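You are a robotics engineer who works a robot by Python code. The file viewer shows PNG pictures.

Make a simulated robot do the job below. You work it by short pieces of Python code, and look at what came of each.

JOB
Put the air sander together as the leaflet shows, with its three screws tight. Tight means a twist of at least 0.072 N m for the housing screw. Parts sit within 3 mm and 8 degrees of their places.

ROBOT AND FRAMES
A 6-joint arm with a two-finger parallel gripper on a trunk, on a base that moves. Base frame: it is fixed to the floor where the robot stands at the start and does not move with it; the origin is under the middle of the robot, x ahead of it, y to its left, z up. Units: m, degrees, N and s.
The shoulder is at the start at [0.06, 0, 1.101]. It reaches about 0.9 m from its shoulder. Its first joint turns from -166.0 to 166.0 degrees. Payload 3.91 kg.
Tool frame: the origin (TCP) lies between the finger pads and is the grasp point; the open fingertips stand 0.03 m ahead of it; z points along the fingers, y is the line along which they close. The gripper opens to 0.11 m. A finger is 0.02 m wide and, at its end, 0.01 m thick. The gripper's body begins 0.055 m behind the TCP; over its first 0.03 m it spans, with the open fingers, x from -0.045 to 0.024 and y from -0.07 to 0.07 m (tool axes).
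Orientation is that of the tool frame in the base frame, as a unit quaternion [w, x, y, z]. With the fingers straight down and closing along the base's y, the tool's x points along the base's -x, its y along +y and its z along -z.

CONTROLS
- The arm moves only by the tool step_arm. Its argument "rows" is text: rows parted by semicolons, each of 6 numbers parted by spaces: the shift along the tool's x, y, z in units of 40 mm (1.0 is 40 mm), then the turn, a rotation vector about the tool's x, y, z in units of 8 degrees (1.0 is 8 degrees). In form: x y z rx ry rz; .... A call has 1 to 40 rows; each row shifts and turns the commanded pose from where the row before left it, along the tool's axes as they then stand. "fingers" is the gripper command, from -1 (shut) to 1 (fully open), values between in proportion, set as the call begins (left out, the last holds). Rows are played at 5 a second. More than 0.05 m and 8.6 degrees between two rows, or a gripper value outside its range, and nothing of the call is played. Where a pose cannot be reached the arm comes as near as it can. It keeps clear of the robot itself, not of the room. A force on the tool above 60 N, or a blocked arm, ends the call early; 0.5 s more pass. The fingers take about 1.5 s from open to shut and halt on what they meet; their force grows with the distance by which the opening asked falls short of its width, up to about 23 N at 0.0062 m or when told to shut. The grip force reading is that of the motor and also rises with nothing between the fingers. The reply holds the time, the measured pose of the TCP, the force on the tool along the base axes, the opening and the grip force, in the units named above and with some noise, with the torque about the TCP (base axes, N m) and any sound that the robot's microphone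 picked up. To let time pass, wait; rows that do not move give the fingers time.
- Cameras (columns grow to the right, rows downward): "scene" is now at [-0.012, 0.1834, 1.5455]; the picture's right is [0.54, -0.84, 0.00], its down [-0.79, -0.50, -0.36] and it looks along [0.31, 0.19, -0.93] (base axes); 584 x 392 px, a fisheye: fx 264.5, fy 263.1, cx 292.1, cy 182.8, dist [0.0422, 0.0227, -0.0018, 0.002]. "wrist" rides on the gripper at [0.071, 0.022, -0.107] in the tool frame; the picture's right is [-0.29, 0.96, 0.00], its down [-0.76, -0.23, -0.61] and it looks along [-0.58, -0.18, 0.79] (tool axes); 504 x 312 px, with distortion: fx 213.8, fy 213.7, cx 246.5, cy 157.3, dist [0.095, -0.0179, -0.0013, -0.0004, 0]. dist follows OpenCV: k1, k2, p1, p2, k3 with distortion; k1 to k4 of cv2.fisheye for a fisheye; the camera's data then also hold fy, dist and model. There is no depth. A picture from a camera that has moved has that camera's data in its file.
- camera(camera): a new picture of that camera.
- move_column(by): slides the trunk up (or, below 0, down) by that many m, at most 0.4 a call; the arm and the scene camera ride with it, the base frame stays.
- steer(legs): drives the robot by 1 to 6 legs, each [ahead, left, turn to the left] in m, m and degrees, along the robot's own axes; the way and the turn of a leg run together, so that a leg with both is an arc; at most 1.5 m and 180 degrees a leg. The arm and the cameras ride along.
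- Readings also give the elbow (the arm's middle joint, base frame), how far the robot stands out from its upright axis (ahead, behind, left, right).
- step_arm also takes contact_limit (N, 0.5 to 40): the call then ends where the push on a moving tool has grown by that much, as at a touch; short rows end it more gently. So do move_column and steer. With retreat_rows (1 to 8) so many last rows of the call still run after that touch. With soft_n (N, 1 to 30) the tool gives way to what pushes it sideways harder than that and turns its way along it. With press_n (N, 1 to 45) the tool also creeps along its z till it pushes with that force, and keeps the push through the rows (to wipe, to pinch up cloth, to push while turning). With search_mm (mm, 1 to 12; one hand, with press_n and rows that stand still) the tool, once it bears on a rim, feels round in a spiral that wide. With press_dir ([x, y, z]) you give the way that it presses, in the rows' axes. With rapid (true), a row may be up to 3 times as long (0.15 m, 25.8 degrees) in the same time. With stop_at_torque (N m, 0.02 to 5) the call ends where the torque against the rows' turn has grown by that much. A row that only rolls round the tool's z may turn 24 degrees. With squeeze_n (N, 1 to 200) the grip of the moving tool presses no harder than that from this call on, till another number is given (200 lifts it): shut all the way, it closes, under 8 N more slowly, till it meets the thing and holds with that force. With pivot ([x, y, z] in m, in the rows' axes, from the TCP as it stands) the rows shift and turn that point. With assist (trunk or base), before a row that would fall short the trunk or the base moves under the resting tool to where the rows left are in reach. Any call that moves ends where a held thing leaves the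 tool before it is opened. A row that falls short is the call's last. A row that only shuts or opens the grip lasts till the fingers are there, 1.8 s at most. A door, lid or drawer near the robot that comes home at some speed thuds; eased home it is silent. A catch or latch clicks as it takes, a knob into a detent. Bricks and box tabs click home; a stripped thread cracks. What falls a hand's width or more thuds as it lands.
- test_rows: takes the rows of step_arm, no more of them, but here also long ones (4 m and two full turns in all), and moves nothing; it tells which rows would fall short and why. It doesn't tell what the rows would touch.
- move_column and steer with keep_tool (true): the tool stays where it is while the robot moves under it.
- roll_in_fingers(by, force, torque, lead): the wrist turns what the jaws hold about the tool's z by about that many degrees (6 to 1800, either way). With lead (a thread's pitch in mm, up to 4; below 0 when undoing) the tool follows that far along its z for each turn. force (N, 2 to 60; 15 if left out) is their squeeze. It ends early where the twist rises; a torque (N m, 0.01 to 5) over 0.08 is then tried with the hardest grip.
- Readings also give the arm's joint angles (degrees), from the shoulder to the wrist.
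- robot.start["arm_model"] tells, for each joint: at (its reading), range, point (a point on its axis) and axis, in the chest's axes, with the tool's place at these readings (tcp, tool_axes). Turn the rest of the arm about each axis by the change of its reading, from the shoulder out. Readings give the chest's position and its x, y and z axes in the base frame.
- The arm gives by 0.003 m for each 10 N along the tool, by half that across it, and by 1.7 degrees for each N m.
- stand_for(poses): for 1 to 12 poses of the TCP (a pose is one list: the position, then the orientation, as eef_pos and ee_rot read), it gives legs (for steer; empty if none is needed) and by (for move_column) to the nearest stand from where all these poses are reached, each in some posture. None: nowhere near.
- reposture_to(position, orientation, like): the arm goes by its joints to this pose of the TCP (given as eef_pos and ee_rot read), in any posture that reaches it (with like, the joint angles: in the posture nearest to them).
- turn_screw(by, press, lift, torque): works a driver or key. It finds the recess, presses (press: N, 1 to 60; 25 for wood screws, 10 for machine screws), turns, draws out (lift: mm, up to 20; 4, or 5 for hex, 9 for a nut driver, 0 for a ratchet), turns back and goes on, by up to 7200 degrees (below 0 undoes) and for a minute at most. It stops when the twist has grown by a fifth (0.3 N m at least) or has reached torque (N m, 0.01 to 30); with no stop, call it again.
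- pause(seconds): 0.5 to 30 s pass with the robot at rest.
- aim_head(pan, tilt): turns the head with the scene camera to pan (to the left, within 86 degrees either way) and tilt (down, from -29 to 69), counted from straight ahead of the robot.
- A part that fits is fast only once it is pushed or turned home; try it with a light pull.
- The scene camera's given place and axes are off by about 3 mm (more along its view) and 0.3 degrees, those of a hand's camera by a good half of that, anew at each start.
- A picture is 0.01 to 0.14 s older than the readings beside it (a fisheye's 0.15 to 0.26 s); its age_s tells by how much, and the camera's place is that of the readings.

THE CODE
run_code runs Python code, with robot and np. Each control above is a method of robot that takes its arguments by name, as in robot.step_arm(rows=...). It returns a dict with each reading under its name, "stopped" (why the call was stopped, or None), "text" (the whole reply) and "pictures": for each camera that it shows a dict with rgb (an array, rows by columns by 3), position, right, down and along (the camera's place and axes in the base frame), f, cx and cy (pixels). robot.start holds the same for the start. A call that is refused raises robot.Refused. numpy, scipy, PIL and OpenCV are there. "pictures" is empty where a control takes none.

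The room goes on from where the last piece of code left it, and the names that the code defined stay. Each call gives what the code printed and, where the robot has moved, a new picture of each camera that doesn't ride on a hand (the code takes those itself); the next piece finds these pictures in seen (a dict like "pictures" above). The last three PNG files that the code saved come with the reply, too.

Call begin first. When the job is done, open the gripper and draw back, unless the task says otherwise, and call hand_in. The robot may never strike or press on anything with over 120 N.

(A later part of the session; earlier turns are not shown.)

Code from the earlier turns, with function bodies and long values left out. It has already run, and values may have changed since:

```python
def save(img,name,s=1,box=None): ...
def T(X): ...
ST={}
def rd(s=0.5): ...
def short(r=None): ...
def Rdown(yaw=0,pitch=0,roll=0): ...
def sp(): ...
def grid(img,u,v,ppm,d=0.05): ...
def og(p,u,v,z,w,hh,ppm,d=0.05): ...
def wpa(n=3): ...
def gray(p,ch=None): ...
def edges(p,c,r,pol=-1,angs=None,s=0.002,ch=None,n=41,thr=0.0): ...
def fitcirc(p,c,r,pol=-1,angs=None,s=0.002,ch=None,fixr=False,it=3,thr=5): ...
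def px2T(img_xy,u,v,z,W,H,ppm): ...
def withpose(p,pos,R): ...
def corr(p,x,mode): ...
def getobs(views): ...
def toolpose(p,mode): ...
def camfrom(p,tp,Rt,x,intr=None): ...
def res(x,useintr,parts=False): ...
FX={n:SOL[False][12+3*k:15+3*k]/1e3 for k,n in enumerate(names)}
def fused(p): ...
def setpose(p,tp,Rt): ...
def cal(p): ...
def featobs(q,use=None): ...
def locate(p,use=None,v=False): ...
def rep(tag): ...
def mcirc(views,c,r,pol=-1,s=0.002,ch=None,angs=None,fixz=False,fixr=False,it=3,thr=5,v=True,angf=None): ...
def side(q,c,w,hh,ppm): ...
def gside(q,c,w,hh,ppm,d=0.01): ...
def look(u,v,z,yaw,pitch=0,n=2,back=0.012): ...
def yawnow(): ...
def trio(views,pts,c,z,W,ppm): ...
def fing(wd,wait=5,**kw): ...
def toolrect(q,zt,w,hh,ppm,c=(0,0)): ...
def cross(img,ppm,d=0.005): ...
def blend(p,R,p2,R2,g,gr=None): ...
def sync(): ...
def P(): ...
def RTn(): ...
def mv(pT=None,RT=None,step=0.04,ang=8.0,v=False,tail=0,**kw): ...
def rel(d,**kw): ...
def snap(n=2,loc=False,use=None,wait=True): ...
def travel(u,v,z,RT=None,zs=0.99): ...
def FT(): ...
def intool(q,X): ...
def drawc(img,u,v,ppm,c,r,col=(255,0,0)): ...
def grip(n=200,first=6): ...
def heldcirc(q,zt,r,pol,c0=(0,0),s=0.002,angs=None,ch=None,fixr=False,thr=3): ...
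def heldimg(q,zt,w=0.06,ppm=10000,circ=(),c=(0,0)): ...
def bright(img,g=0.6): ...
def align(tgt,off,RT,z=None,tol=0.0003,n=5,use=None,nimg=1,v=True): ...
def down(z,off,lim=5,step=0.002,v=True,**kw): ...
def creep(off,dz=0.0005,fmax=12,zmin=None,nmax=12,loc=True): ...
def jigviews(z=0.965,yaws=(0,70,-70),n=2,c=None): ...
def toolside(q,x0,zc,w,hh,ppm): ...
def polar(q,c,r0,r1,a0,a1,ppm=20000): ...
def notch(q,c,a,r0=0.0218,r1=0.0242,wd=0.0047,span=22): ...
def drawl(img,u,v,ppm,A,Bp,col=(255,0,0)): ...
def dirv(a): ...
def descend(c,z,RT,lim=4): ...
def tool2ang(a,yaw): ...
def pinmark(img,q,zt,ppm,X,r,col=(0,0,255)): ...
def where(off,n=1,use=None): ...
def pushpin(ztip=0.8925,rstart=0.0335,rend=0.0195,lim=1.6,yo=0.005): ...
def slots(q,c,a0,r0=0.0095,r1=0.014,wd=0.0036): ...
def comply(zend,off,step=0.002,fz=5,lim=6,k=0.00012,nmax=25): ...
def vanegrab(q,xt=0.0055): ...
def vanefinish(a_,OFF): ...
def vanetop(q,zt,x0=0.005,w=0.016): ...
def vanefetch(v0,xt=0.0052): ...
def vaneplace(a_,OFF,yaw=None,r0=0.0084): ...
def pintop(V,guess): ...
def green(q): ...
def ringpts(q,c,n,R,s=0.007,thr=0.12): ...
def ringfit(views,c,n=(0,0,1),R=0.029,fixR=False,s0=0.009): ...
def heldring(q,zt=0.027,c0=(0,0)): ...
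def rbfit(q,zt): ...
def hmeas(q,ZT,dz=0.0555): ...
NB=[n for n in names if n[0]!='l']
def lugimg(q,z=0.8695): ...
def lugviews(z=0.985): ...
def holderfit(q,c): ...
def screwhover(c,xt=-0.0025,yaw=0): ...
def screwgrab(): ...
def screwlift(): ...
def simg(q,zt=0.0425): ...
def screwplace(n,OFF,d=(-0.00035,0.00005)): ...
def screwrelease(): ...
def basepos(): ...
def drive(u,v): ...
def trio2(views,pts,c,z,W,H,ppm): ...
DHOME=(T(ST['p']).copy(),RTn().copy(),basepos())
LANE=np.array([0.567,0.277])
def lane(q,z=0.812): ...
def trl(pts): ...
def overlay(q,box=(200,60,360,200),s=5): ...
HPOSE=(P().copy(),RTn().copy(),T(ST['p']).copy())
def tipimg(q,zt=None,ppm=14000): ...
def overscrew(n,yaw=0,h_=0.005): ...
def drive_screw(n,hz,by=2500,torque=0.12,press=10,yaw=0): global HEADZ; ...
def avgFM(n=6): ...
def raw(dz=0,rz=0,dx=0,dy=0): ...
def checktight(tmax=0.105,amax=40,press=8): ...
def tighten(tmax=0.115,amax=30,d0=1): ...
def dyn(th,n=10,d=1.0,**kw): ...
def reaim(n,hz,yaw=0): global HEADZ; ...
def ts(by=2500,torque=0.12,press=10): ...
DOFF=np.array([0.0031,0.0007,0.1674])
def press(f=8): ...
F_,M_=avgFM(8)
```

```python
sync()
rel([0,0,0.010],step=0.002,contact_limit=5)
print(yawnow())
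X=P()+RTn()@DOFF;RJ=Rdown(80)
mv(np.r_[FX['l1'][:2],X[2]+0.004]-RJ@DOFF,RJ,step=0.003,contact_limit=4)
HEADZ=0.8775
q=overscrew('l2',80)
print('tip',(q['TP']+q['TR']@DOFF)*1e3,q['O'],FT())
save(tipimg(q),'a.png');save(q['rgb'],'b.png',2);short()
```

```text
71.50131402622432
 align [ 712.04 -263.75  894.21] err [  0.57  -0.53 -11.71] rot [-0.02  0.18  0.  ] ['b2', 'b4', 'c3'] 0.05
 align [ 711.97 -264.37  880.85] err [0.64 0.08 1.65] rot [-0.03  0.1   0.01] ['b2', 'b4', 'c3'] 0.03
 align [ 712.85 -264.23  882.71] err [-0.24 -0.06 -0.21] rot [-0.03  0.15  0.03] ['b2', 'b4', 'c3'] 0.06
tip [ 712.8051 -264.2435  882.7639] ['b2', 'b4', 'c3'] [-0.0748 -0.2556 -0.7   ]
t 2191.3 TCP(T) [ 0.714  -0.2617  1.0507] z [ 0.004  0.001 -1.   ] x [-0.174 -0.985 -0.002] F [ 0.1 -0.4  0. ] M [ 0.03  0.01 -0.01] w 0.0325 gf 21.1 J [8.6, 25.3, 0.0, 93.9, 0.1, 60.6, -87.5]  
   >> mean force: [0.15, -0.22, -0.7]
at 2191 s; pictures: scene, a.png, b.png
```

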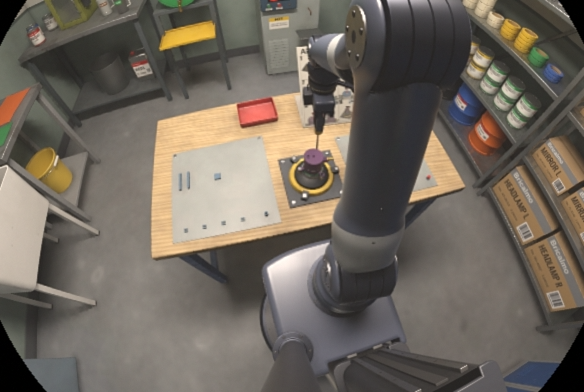

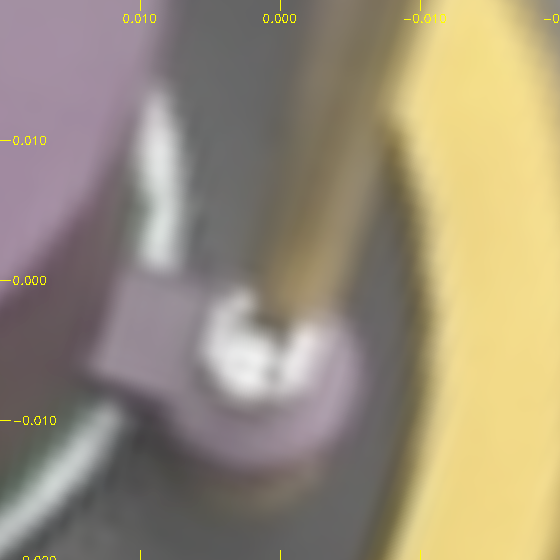

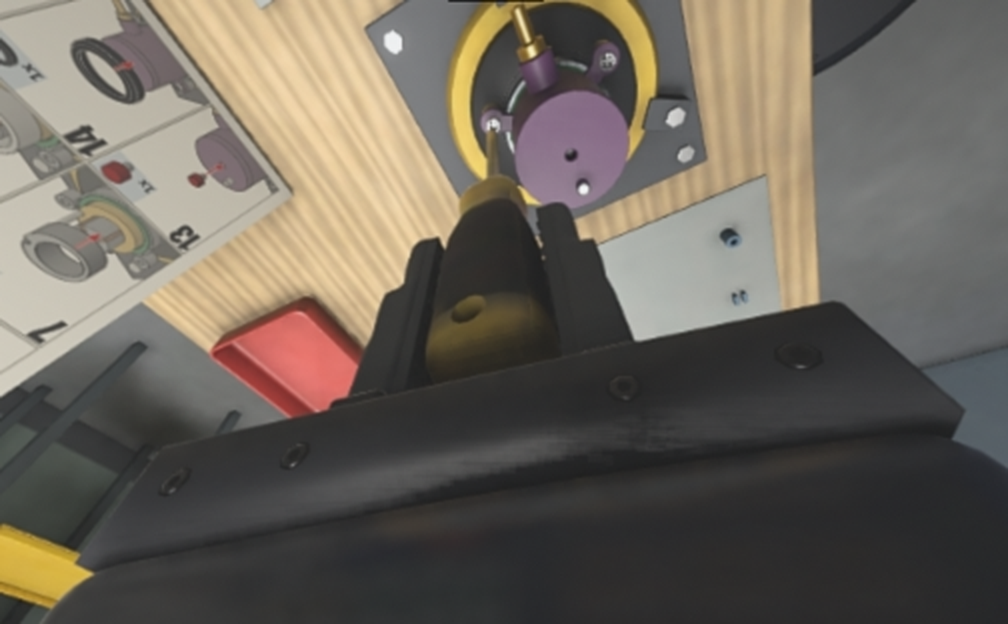

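```python
raw(dy=0.001)
DOFF=np.array([0.0030,0.0,0.1674])
q=snap(2,True,NB);save(tipimg(q),'b.png')
r=ts()
```

```text
t 2250.4 TCP(T) [ 0.7104 -0.2659  1.0452] z [-0.023 -0.013 -1.   ] x [ 0.721  0.693 -0.025] F [-0.3 -0.1 -1.4] M [-0.01  0.02 -0.01] w 0.0325 gf 21.5 J [8.7, 26.3, 0.0, 93.6, -1.1, 61.3, 129.2]  
   >> turned: 928.0
tip [ 709.4933 -265.5795  877.8059] ['b2', 'b4', 'c2']
at 2251 s; pictures: scene, b.png, a.png
```

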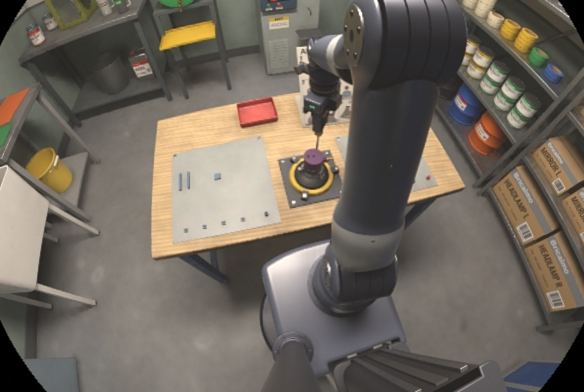

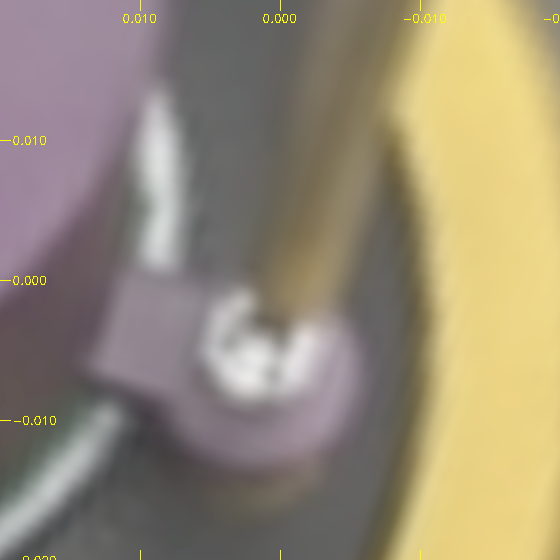

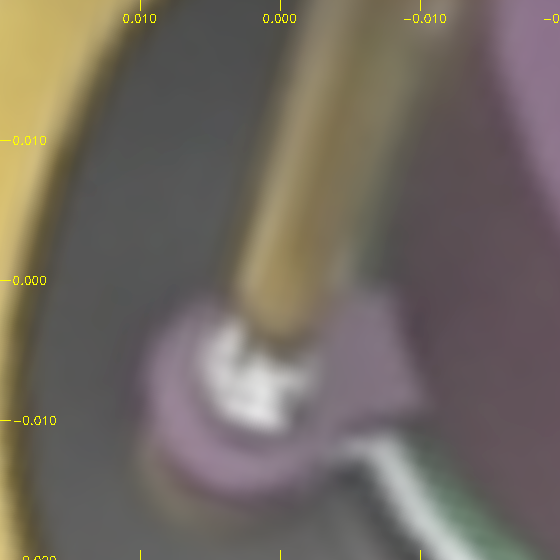

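```python
DOFF=np.array([0.0043,0.0006,0.1674])
print(yawnow())
q=reaim('l2',0.8754,yaw=-110)
print('tip',(q['TP']+q['TR']@DOFF)*1e3,q['O'],FT())
save(tipimg(q),'b.png');short()
```

```text
-136.13705693027666
 align [ 712.15 -263.4   882.14] err [ 0.46 -0.89 -1.74] rot [ 0.3  -0.18 -0.09] ['b2', 'b4', 'c3'] 0.05
 align [ 712.79 -265.16  879.93] err [-0.18  0.87  0.47] rot [-0.12 -0.11 -0.08] ['b2', 'b4', 'c3'] 0.04
 align [ 712.63 -263.71  880.31] err [-0.02 -0.58  0.09] rot [-0.12 -0.11 -0.03] ['b2', 'b4', 'c3'] 0.05
tip [ 712.639  -263.6987  880.359 ] ['b2', 'b4', 'c3'] [ 0.2431  0.1609 -1.13  ]
t 2256.1 TCP(T) [ 0.7112 -0.2681  1.0477] z [-0.002  0.002 -1.   ] x [0.343 0.939 0.001] F [-0.2 -0.  -0.9] M [ 0.03 -0.   -0.02] w 0.0325 gf 21.3 J [9.6, 25.6, 0.0, 94.2, 0.1, 60.3, 101.5]  
   >> mean force: [0.03, 0.29, -1.13]
at 2256 s; pictures: scene, b.png
```

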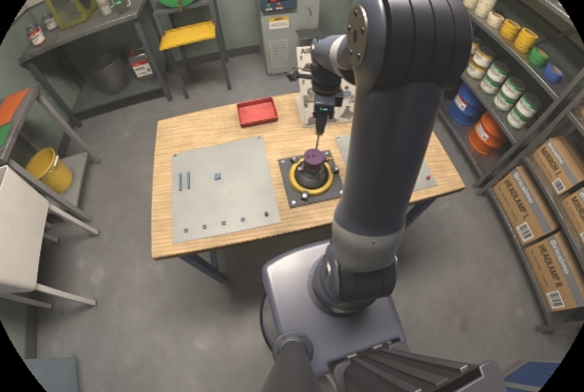

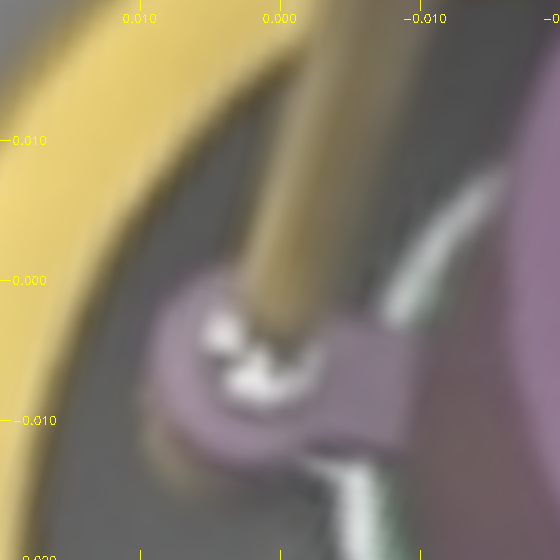

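```python
r=ts(by=1000)
```

```text
t 2306.4 TCP(T) [ 0.713  -0.2661  1.0387] z [ 0.036 -0.013 -0.999] x [-0.903  0.429 -0.038] F [0.4 0.1 1.9] M [-0.04  0.05  0.01] w 0.0324 gf 21.4 J [8.8, 25.5, 0.0, 96.2, -0.6, 56.1, 18.1] STOP the twist has grown
   >> turned: 579.0 | stopped: the twist has grown
tip [ 714.566  -265.4391  870.5261] ['b1', 'c1']
at 2307 s; pictures: scene, a.png
```

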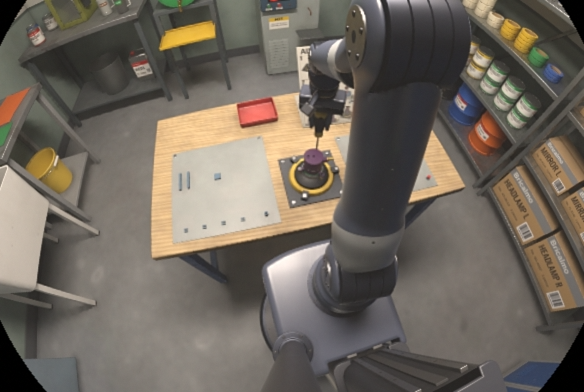

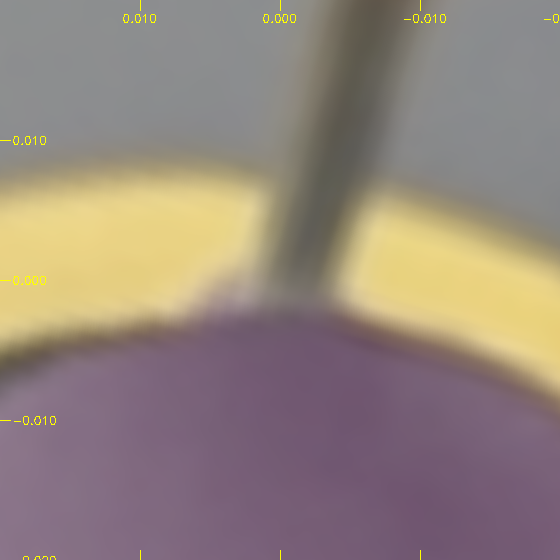

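```python
F_,M_=avgFM(8);print('base',F_.round(1),M_.round(3))
press(9)
r=dyn(0.10,24,1.0)
press(9)
r=dyn(0.11,10,1.0)
F_,M_=avgFM(8);print('after',F_.round(1),M_.round(3))
```

```text
base [-0.2 -0.3  1. ] [-0.06   0.059  0.006]
pressed [-1.1 -0.4  8.1] [-0.025  0.162  0.006] z 1.0379
dyn th 0.1 turned 3.7 dJ 4.2 M [-0.08  0.08  0.04] F [-0.1 -0.7 -1.1] z 1.0379 | stopped in row 5: the torque grew by the amount asked; the commanded pose is now the measured one []
pressed [-0.9  0.   8.4] [0.005 0.172 0.018] z 1.0389
dyn th 0.11 turned 5.2 dJ 5.7 M [-0.04  0.08  0.06] F [-0.  -0.4  0.6] z 1.038 | stopped in row 7: the torque grew by the amount asked; the commanded pose is now the measured one []
after [-0.8 -0.2  1.2] [-0.025  0.075  0.054]
at 2332 s; pictures: scene
```

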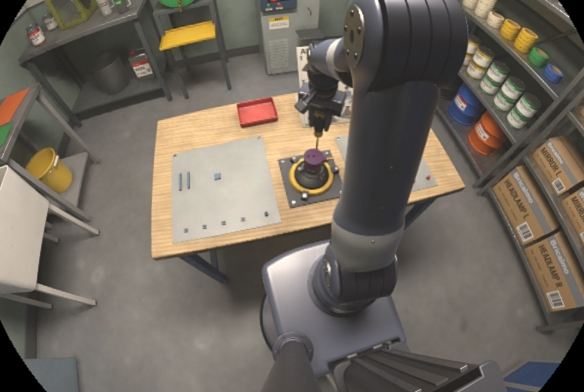

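```python
sync()
rel([0,0,0.012],step=0.002,contact_limit=5)
mv(np.r_[P()[:2],1.125],step=0.01,contact_limit=5)
mv([0.70,-0.2434,1.125],Rdown(0))
q=snap(3,True,NB);save(q['rgb'],'a.png',2);short()
print(HPOSE,DHOME,LANE)
print(basepos())
```

```text
t 2333.1 TCP(T) [ 0.7142 -0.2653  1.0382] z [ 0.028 -0.02  -0.999] x [-0.825  0.564 -0.034] F [ 0.3  0.5 -1.9] M [0.04 0.02 0.03] w 0.0324 gf 21.1 J [8.6, 25.9, 0.0, 95.6, -1.1, 56.8, 27.7] STOP stopped in row 3: the force on the tool changed by as much as was asked; the commanded pose now lies on the row's line, as far along as the tool got
   >> joints allow a turn about the tool's z of: [140.0, -200.0] | stopped in row 3: the force on the tool changed by as much as was asked; the commanded pose now lies on the row's line, as far along as the tool got
t 2334.0 TCP(T) [ 0.7142 -0.2647  1.0397] z [ 0.026 -0.019 -0.999] x [-0.823  0.568 -0.032] F [ 0.1  0.2 -0.4] M [0.03 0.05 0.  ] w 0.0324 gf 21.4 J [8.6, 25.8, 0.0, 95.5, -1.2, 57.0, 27.8] STOP stopped in row 1: the force on the tool changed by as much as was asked; the commanded pose now lies on the row's line, as far along as the tool got
   >> joints allow a turn about the tool's z of: [140.0, -200.0] | stopped in row 1: the force on the tool changed by as much as was asked; the commanded pose now lies on the row's line, as far along as the tool got
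t 2336.6 TCP(T) [ 0.6995 -0.2438  1.1222] z [ 0.002 -0.001 -1.   ] x [-1.    -0.001 -0.002] F [-0.   0.2 -0.9] M [-0.01  0.01 -0.02] w 0.0325 gf 21.1 J [6.2, 17.5, 0.0, 90.4, 0.1, 72.0, -5.2]  
   >> mean force: [0.06, 0.07, -1.19]
(array([0.5524, 0.2767, 0.8151]), array([[ 0.0654, -0.0016,  0.9979],
       [-0.0003, -1.    , -0.0015],
       [ 0.9979, -0.0002, -0.0654]]), array([0.5524, 0.2761, 0.8153])) (array([1.0152, 0.0723, 0.8362]), array([[-0.0613, -0.9981,  0.0008],
       [-0.9981,  0.0613, -0.    ],
       [-0.    , -0.0008, -1.    ]]), (array([0.2945, 0.0011]), 0.7999999999999972)) [0.567 0.277]
(array([ 0.2435, -0.2134]), 1.1000000000000014)
at 2337 s; pictures: scene, a.png
```

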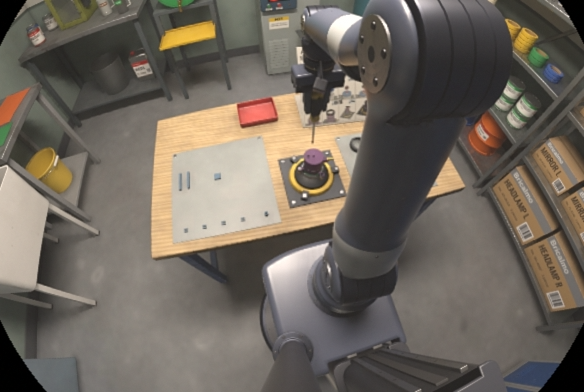

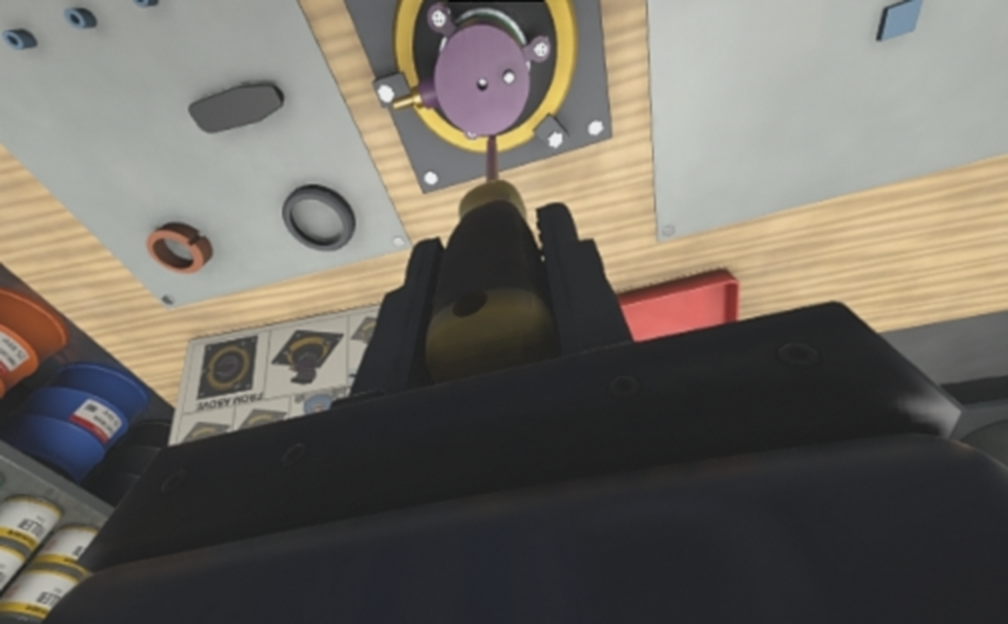

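```python
def lift(dz,lim=8,step=0.002):
    z1=P()[2]+dz
    for k in range(4):
        r=mv(np.r_[P()[:2],z1],step=step,contact_limit=lim)
        if not r['stopped']: return r
    raise RuntimeError('lift blocked')
vs=[]
for y,p in ((0,(0.665,-0.2434)),(70,(0.677,-0.255)),(-70,(0.677,-0.23))):
    mv([p[0],p[1],1.125],Rdown(y));vs.append(snap(3,True,NB))
c,r_=mcirc(vs,[0.6769,-0.2434,0.9245],0.0293,pol=-1,s=0.002,fixz=True)
c,r_=mcirc(vs,[0.6769,-0.2434,0.9245],0.003,pol=1,s=0.0015,fixz=True)
ims=[og(q,0.677,-0.2434,0.8737,0.13,0.13,4000,0.02) for q in vs]
save(np.hstack(ims),'a.png');save(tipimg(vs[0]),'b.png')
```

```text
circle c [ 677.4  -243.92  924.5 ] r 29.48 n 130 med 0.15
circle c [ 677.25 -244.06  924.5 ] r 3.01 n 150 med 0.33
at 2346 s; pictures: scene, a.png, b.png
```

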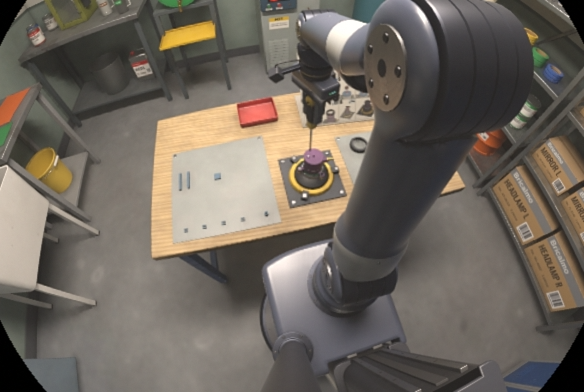

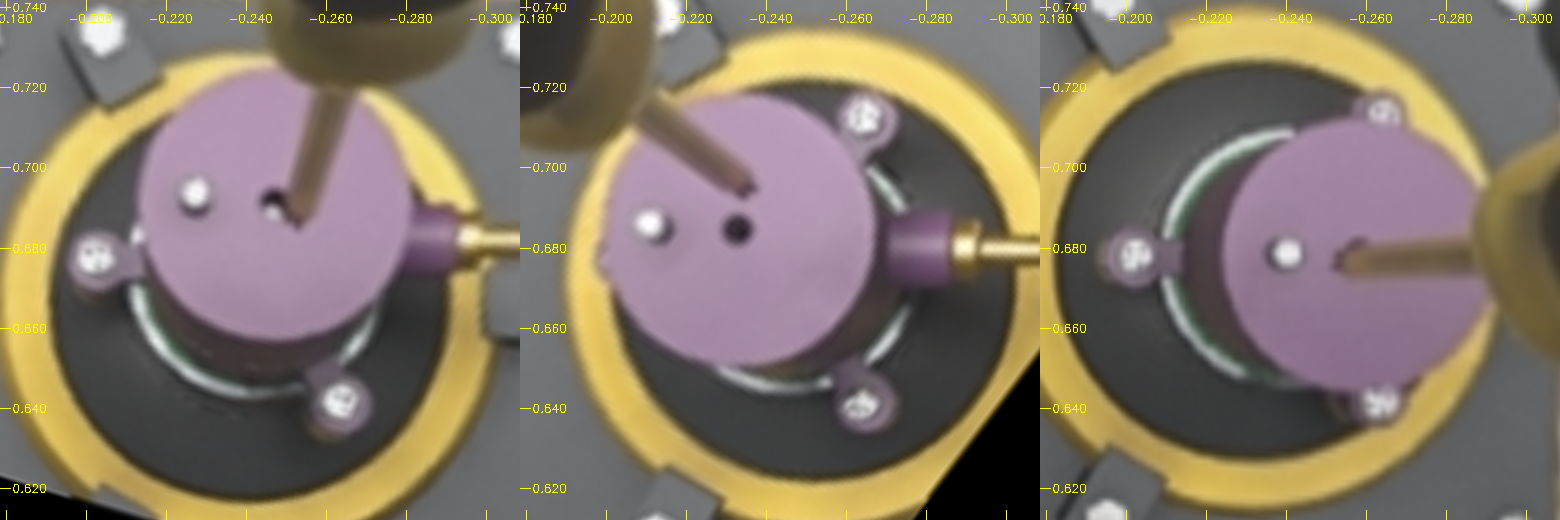

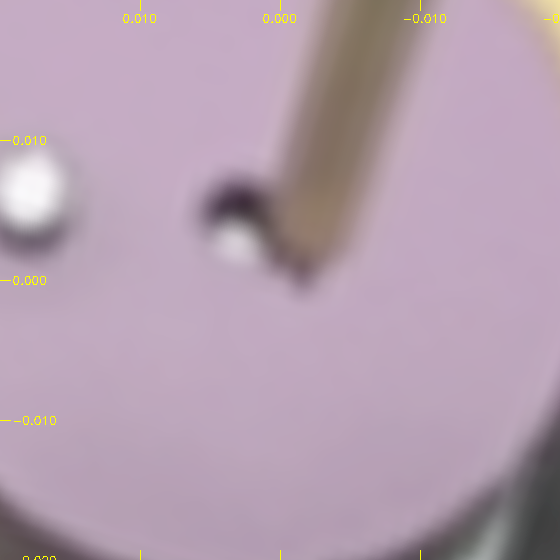

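```python
DOFF=np.array([0.0005,-0.001,0.1674])
mv([0.66,-0.20,1.16],Rdown(0))
mv([0.62,-0.10,1.16],Rdown(0))
drive(0,0)
mv([0.38,0.25,1.14],Rdown(90));short()
mv([0.38,0.25,1.14],Rdown(179.9));short()
```

```text
t 2352.1 TCP(T) [0.3736 0.1087 1.1607] z [ 0.002  0.004 -1.   ] x [-1.    -0.001 -0.002] F [-0.9  0.6  0. ] M [0.01 0.01 0.01] w 0.0325 gf 20.8 J [-18.0, 5.7, 0.0, 97.0, 0.1, 77.2, 19.3]  
(array([ 0.0014, -0.0033]), 1.3999999999999986)
t 2355.2 TCP(T) [0.3801 0.2493 1.1397] z [ 0.004  0.001 -1.   ] x [-0.002 -1.    -0.001] F [ 0.3 -0.4 -0.1] M [ 0.04 -0.03  0.05] w 0.0325 gf 21.4 J [-37.0, 17.9, 0.0, 86.8, -0.1, 75.0, -51.5]  
   >> joints allow a turn about the tool's z of: [220.0, -120.0]
t 2357.9 TCP(T) [0.3801 0.25   1.1406] z [ 0.    -0.009 -1.   ] x [ 1.    -0.001  0.   ] F [ 0.4  0.2 -1.5] M [0.   0.01 0.01] w 0.0325 gf 20.5 J [-37.2, 18.4, 0.0, 86.2, -0.4, 75.7, -141.5]  
   >> joints allow a turn about the tool's z of: [310.0, -30.0]
at 2358 s; pictures: scene
```

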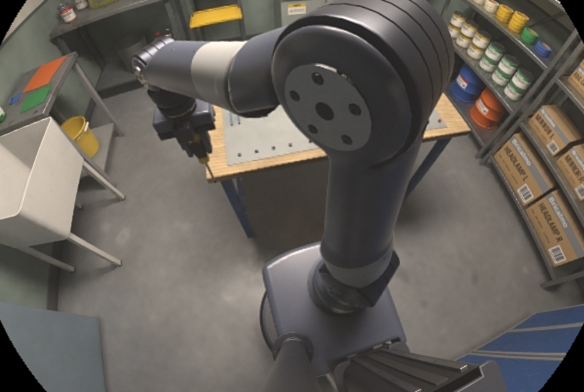

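```python
RH=Rdown(179.9,-86.3)
mv([0.43,0.265,1.095],Rdown(179.9,-43));short()
mv([0.48,0.277,1.05],RH);short()
mv([0.553,0.2768,0.93],RH,step=0.02);short()
mv([0.553,0.2768,0.85],RH,step=0.01,contact_limit=6);short()
q=snap(2);save(q['rgb'],'a.png',2);print(q['TP'],P(),FT())
```

```text
t 2359.5 TCP(T) [0.4299 0.2653 1.0937] z [ 0.681 -0.001 -0.732] x [ 0.732 -0.001  0.681] F [-1.1  0.  -0.8] M [0.02 0.02 0.01] w 0.0326 gf 20.7 J [-48.1, 18.7, 0.0, 105.7, -55.6, 38.9, -90.7]  
   >> joints allow a turn about the tool's z of: [260.0, -80.0]
t 2361.1 TCP(T) [0.48   0.2784 1.0513] z [ 0.998 -0.005 -0.063] x [0.063 0.003 0.998] F [ 0.6 -0.3 -0.8] M [-0.01  0.08  0.02] w 0.0326 gf 20.9 J [-51.5, 45.1, 0.0, 110.2, -123.0, 72.0, -20.7]  
   >> joints allow a turn about the tool's z of: [190.0, -150.0]
t 2363.2 TCP(T) [0.5535 0.2753 0.9285] z [ 0.998 -0.004 -0.069] x [0.069 0.    0.998] F [-0.6  0.1 -0.9] M [0.   0.04 0.  ] w 0.0326 gf 21.1 J [-42.6, 67.3, 0.0, 95.1, -133.8, 73.8, -12.5]  
   >> joints allow a turn about the tool's z of: [180.0, -160.0]
t 2366.8 TCP(T) [0.5528 0.2781 0.851 ] z [ 0.998 -0.001 -0.066] x [0.066 0.001 0.998] F [ 0.3 -0.  -1. ] M [0.01 0.03 0.  ] w 0.0326 gf 20.9 J [-43.0, 79.7, 0.0, 87.6, -134.3, 77.2, -9.0]  
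   >> joints allow a turn about the tool's z of: [180.0, -160.0]
[0.5532 0.278  0.8502] [0.553  0.2776 0.8504] [ 0.1231  0.0235 -0.62  ]
at 2367 s; pictures: scene, a.png
```

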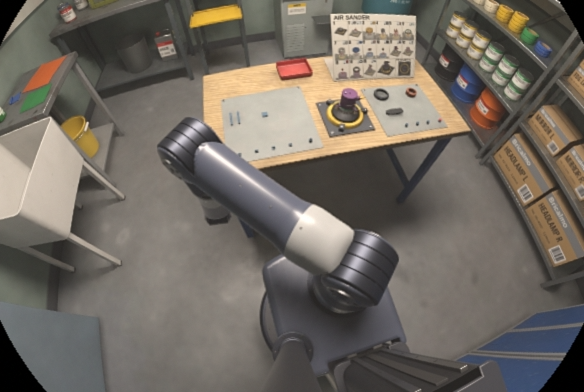

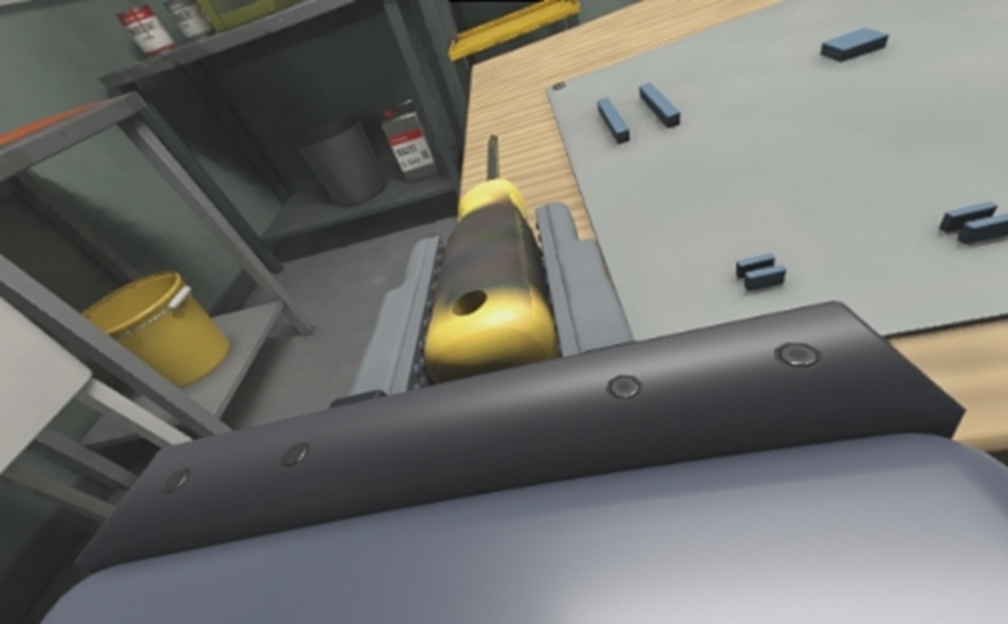

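```python
r=mv([0.5527,0.2768,0.824],RH,step=0.004,contact_limit=3);short()
for k in range(14):
    r=rel([0,0,-0.001],tail=3);F_=FT();print('cmd %.1f read %.1f'%(P()[2]*1e3,ST['p'][2]*1e3),F_.round(1),T(r['moment']).round(2))
    if F_[2]>1.0 or P()[2]<0.8135: break
q=snap(2);save(q['rgb'],'a.png',2);print(q['TP'],P(),FT())
```

```text
t 2369.2 TCP(T) [0.5528 0.2773 0.8245] z [ 0.998 -0.001 -0.064] x [0.064 0.001 0.998] F [ 0.   0.9 -1. ] M [-0.03  0.03  0.02] w 0.0326 gf 21.1 J [-43.0, 83.7, 0.0, 84.5, -134.5, 77.9, -8.3]  
   >> joints allow a turn about the tool's z of: [180.0, -160.0]
cmd 823.2 read 823.4 [ 0.  -0.2 -0.8] [ 0.03  0.05 -0.02]
cmd 822.1 read 821.3 [ 0.2 -0.  -0.9] [0.02 0.02 0.01]
cmd 821.1 read 820.9 [-0.2 -0.2 -0.9] [-0.01  0.03 -0.02]
cmd 820.1 read 820.3 [ 0.1  0.5 -0.8] [-0.03  0.02  0.  ]
cmd 819.2 read 820.2 [ 0.1  0.2 -1.3] [-0.01  0.04  0.04]
cmd 818.4 read 819.4 [-0.1  0.1 -1.3] [-0.03  0.01 -0.01]
cmd 817.4 read 817.7 [-0.1 -0.2 -1. ] [-0.04  0.05 -0.02]
cmd 816.3 read 815.3 [ 0.  -0.  -0.6] [0.01 0.03 0.  ]
cmd 815.4 read 816.5 [-0.6 -0.2  0.5] [-0.02 -0.08  0.01]
cmd 814.4 read 816.0 [-1.1  0.2  4.1] [ 0.03 -0.13 -0.03]
[0.5525 0.2769 0.8149] [0.5529 0.2767 0.8146] [-0.8497 -0.1156  3.04  ]
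at 2379 s; pictures: scene, a.png
```

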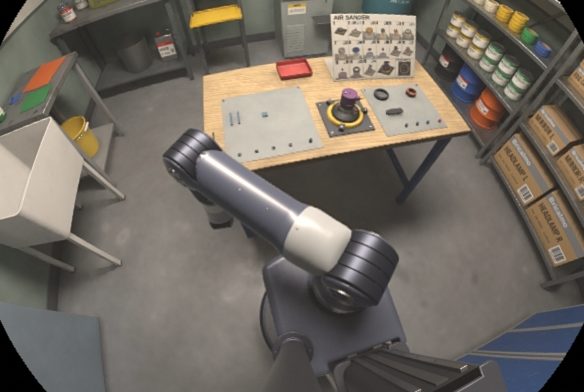

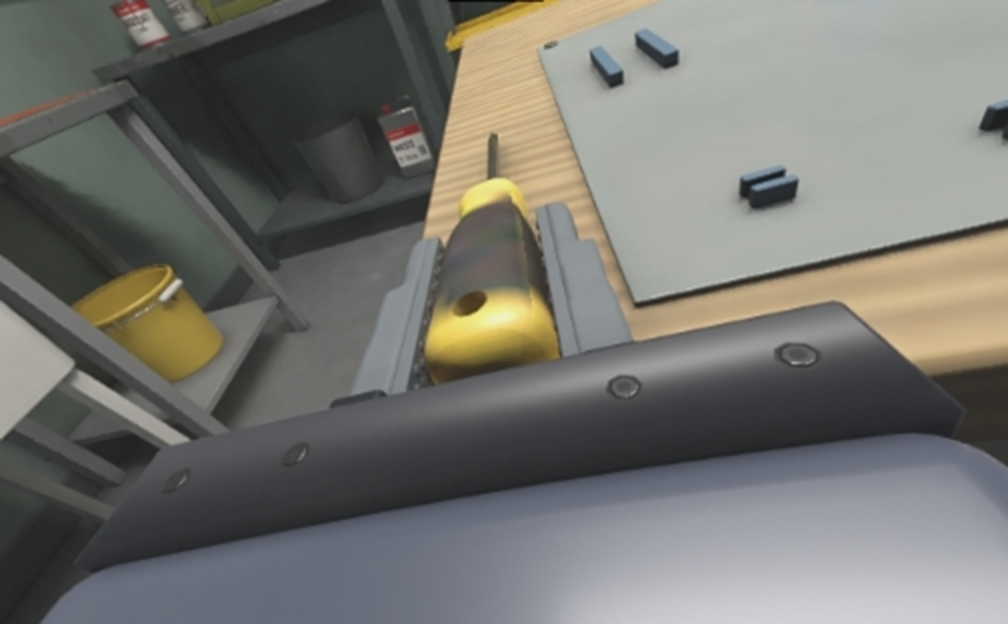

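```python
rel([0,0,0.0005],tail=2)
fing(0.039,8);q1=snap(1);short()
rd(1.0);q2=snap(1)
fing(0.050,6);rd(1.0);q3=snap(1);short()
save(np.hstack([q['rgb'][40:220,150:350] for q in (q1,q2,q3)]),'a.png',2.5)
```

```text
t 2381.9 TCP(T) [0.5524 0.2755 0.8132] z [ 0.998 -0.001 -0.06 ] x [0.06  0.001 0.998] F [ 0.1 -0.9 -0.4] M [-0.04 -0.02 -0.04] w 0.0393 gf 0.0 J [-42.8, 85.7, 0.0, 83.1, -134.8, 78.5, -7.9]  
   >> mean force: [0.03, 0.27, 0.2]
t 2386.5 TCP(T) [0.5532 0.2788 0.8138] z [ 0.998 -0.    -0.062] x [ 0.062 -0.001  0.998] F [-0.1  4.1 -0.9] M [ 0.06  0.01 -0.05] w 0.0496 gf 0.1 J [-42.9, 85.6, 0.0, 83.0, -134.8, 78.4, -7.9]  
   >> mean force: [-3.41, 2.27, -1.33]
at 2387 s; pictures: scene, a.png
```

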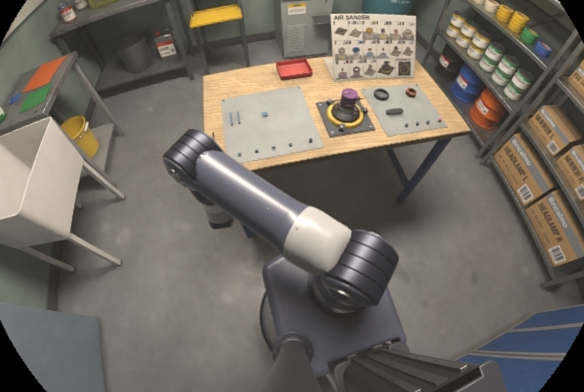

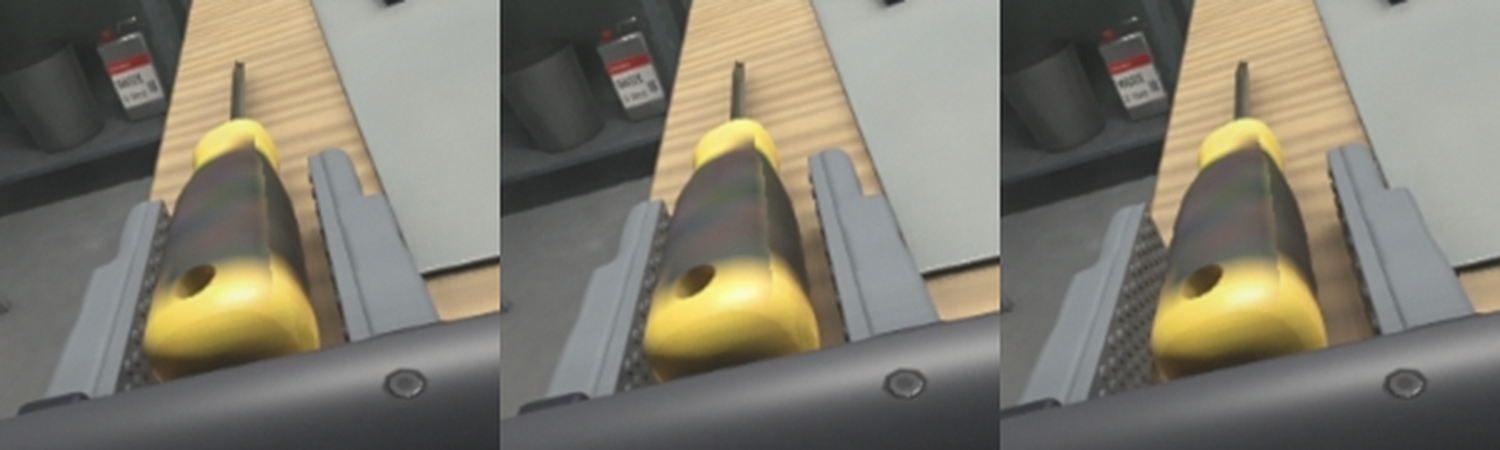

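```python
rel([0,0.0005,0.004],step=0.002,tail=3);print(FT(),ST['p'][2])
ax=RH[:,2]
r=mv(P()-0.095*ax,RH,step=0.008,contact_limit=3);short()
assert not r['stopped']
q=snap(1);save(q['rgb'],'a.png',2)
mv([0.46,0.277,0.93],RH,step=0.02)
mv([0.48,0.277,1.05],RH)
mv([0.43,0.265,1.095],Rdown(179.9,-43))
mv([0.38,0.25,1.14],Rdown(179.9))
mv([0.38,0.25,1.14],Rdown(90))
mv([0.38,0.25,1.10],Rdown(0));short()
```

```text
[-0.1835 -0.4225 -0.16  ] 0.8187
t 2392.1 TCP(T) [0.4576 0.2778 0.8233] z [ 0.998  0.    -0.063] x [ 0.063 -0.005  0.998] F [-0.5  0.4 -0.4] M [-0.03  0.02  0.01] w 0.0503 gf 0.1 J [-54.2, 83.9, 0.0, 95.0, -124.5, 85.9, -0.6]  
   >> joints allow a turn about the tool's z of: [170.0, -170.0]
t 2405.4 TCP(T) [0.3815 0.2486 1.0981] z [ 0.001  0.002 -1.   ] x [-1.     0.001 -0.001] F [-0.4 -0.1 -0.1] M [-0.   -0.03 -0.01] w 0.0503 gf 0.1 J [-36.7, 20.7, 0.0, 90.9, 0.1, 68.3, 38.1]  
   >> joints allow a turn about the tool's z of: [130.0, -210.0]
at 2405 s; pictures: scene, a.png
```

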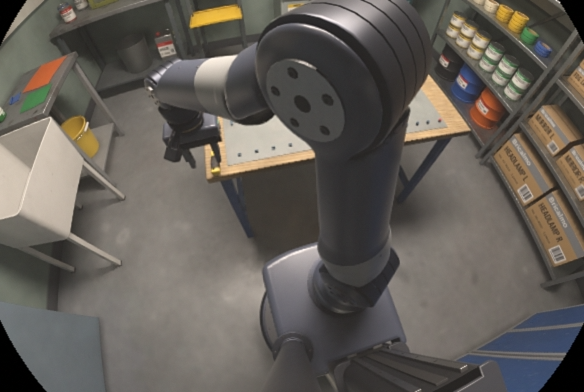

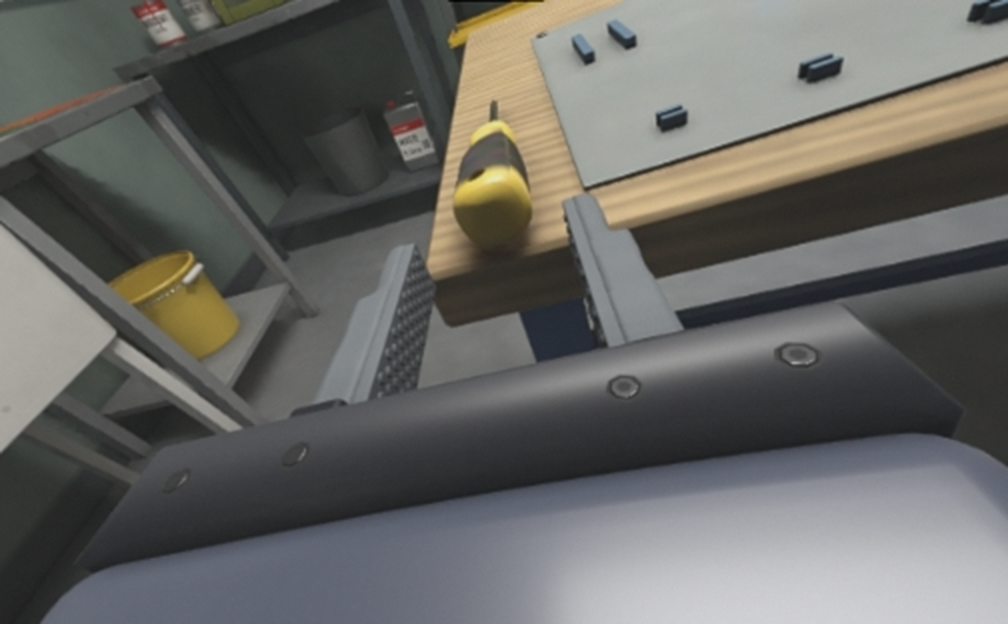

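```python
drive(0.298,0)
mv([0.567,0.277,1.05],Rdown(-0.6));short()
mv([0.567,0.277,0.91],Rdown(-0.6),step=0.02);short()
q=snap(2);print(q['TP'])
save(og(q,0.61,0.277,0.816,0.10,0.26,3000,0.02),'a.png');save(q['rgb'],'b.png',2)
```

```text
t 2407.4 TCP(T) [0.6767 0.2547 1.0996] z [-0.001 -0.002 -1.   ] x [-1.    -0.001  0.001] F [-0.1  0.1 -0.1] M [ 0.01 -0.02  0.02] w 0.0503 gf 0.1 J [-36.8, 20.7, 0.0, 90.7, 0.0, 68.6, 37.9]  
(array([0.3021, 0.0043]), 1.1999999999999957)
t 2408.7 TCP(T) [0.565  0.2766 1.0501] z [ 0.005 -0.004 -1.   ] x [-1.     0.005 -0.005] F [ 0.2  0.7 -0.1] M [0.01 0.02 0.02] w 0.0503 gf 0.0 J [-51.8, 16.2, 0.0, 106.4, -0.4, 57.3, 53.6]  
   >> joints allow a turn about the tool's z of: [120.0, -220.0]
t 2410.8 TCP(T) [0.5675 0.2772 0.9113] z [ 0.001  0.002 -1.   ] x [-1.     0.005 -0.001] F [-0.2 -0.7 -0.7] M [ 0.    0.   -0.01] w 0.0503 gf 0.1 J [-51.3, 35.9, 0.0, 112.4, 0.0, 31.5, 53.0]  
   >> joints allow a turn about the tool's z of: [120.0, -220.0]
[0.5676 0.2778 0.9098]
at 2411 s; pictures: scene, a.png, b.png
```

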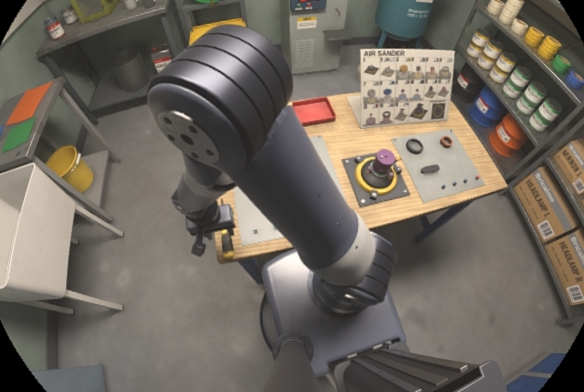

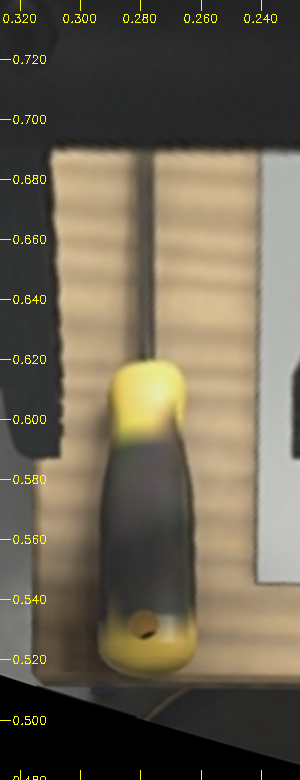

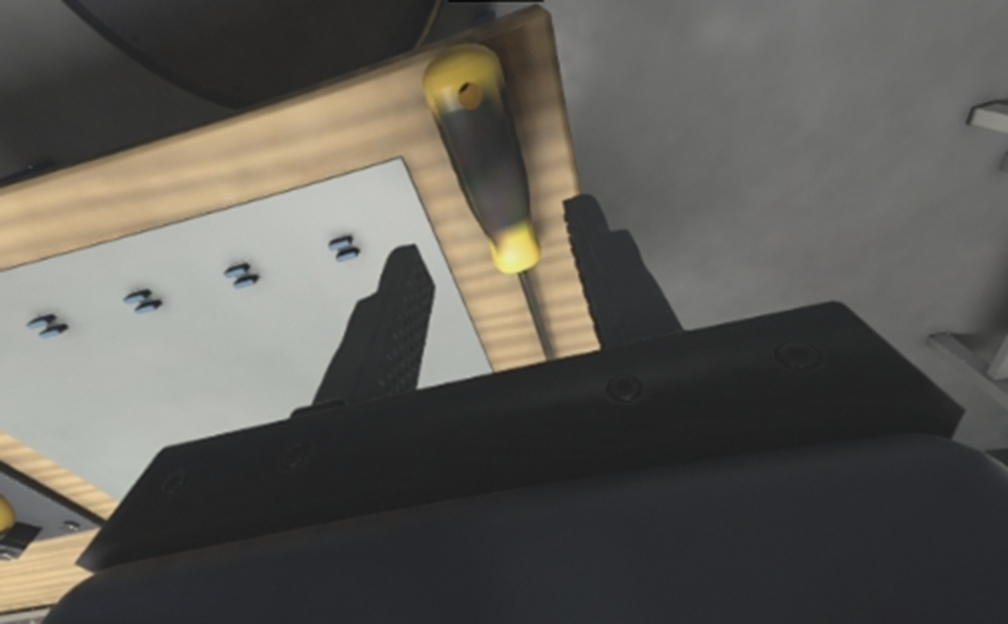

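```python
RG=Rdown(0)
mv([0.568,0.2775,0.86],RG,step=0.01,contact_limit=4)
q=descend([0.568,0.2775],0.8365,RG)
grip(200,6)
lift(0.02);mv(np.r_[P()[:2],0.95],step=0.02);short()
q=snap(2);save(q['rgb'],'a.png',2);print(FT())
```

```text
at [0.5684 0.2785 0.8359] [0.5682 0.2779 0.8363] F [ 0.1 -0.2 -0.1]
t 2421.7 TCP(T) [0.5691 0.2786 0.8366] z [ 0.    -0.004 -1.   ] x [-1.    -0.004 -0.   ] F [-0.3  0.7  0.6] M [-0.02 -0.03  0.  ] w 0.0327 gf 22.2 J [-51.3, 48.7, 0.0, 110.8, -0.5, 20.7, 52.9]  
   >> mean force: [-0.49, -0.22, 0.97] | joints allow a turn about the tool's z of: [120.0, -220.0]
t 2425.4 TCP(T) [0.5692 0.2782 0.9517] z [-0.003 -0.005 -1.   ] x [-1.    -0.004  0.003] F [-0.  -0.3 -0.6] M [0.02 0.01 0.  ] w 0.0327 gf 21.7 J [-51.0, 29.6, 0.0, 111.0, -0.1, 39.7, 52.2]  
   >> joints allow a turn about the tool's z of: [120.0, -220.0]
[ 0.0798 -0.1286 -0.97  ]
at 2426 s; pictures: scene, a.png
```

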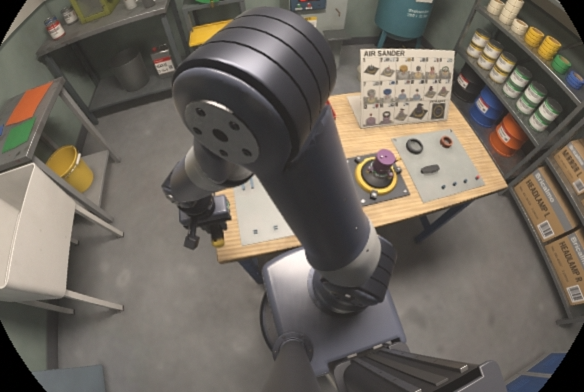

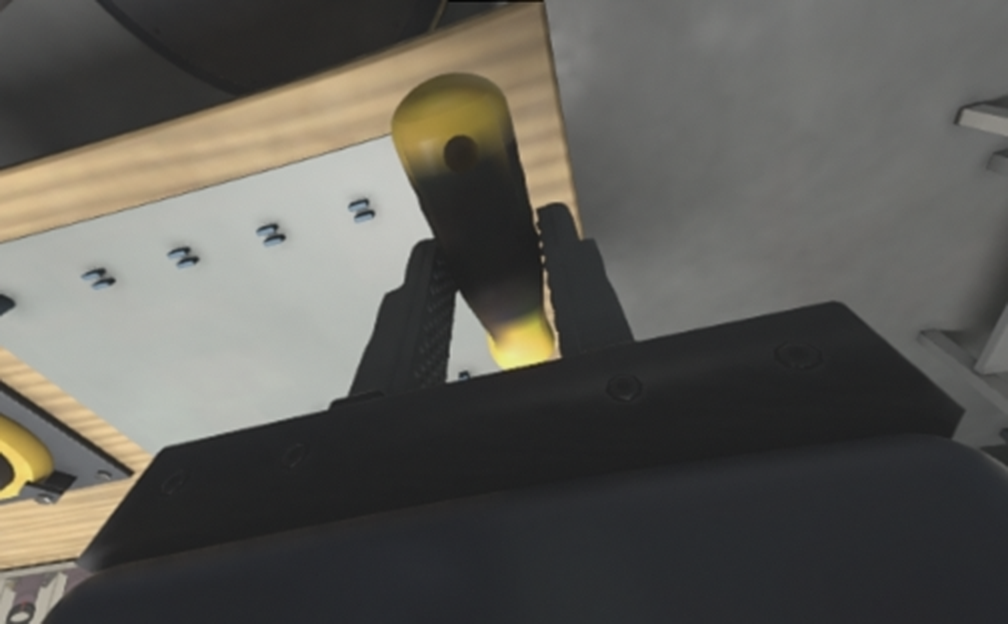

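```python
RD=DHOME[1]
mv([0.78,0.17,0.97],Rdown(43))
mv([1.0152,0.0723,0.95],Rdown(86.5));short()
mv([1.0152,0.0723,0.87],Rdown(86.5),step=0.01,contact_limit=4);short()
q=snap(2);save(q['rgb'],'a.png',2);print(q['TP'],FT())
```

```text
t 2430.3 TCP(T) [1.0162 0.0739 0.9501] z [ 0.  0. -1.] x [-0.066 -0.998  0.   ] F [ 0.7  0.1 -0.8] M [-0.03  0.    0.  ] w 0.0327 gf 22.2 J [-4.5, 71.1, 0.0, 30.1, 0.0, 78.8, -80.5]  
   >> joints allow a turn about the tool's z of: [250.0, -90.0]
t 2434.0 TCP(T) [1.0157 0.0725 0.8689] z [-0.003  0.001 -1.   ] x [-0.066 -0.998 -0.001] F [-0.1  0.7 -1. ] M [-0.06 -0.02  0.02] w 0.0327 gf 21.7 J [-4.4, 77.6, 0.0, 31.1, 0.1, 71.3, -80.5]  
   >> joints allow a turn about the tool's z of: [250.0, -90.0]
[1.0154 0.0733 0.8688] [-0.1625  0.0088 -0.78  ]
at 2435 s; pictures: scene, a.png
```

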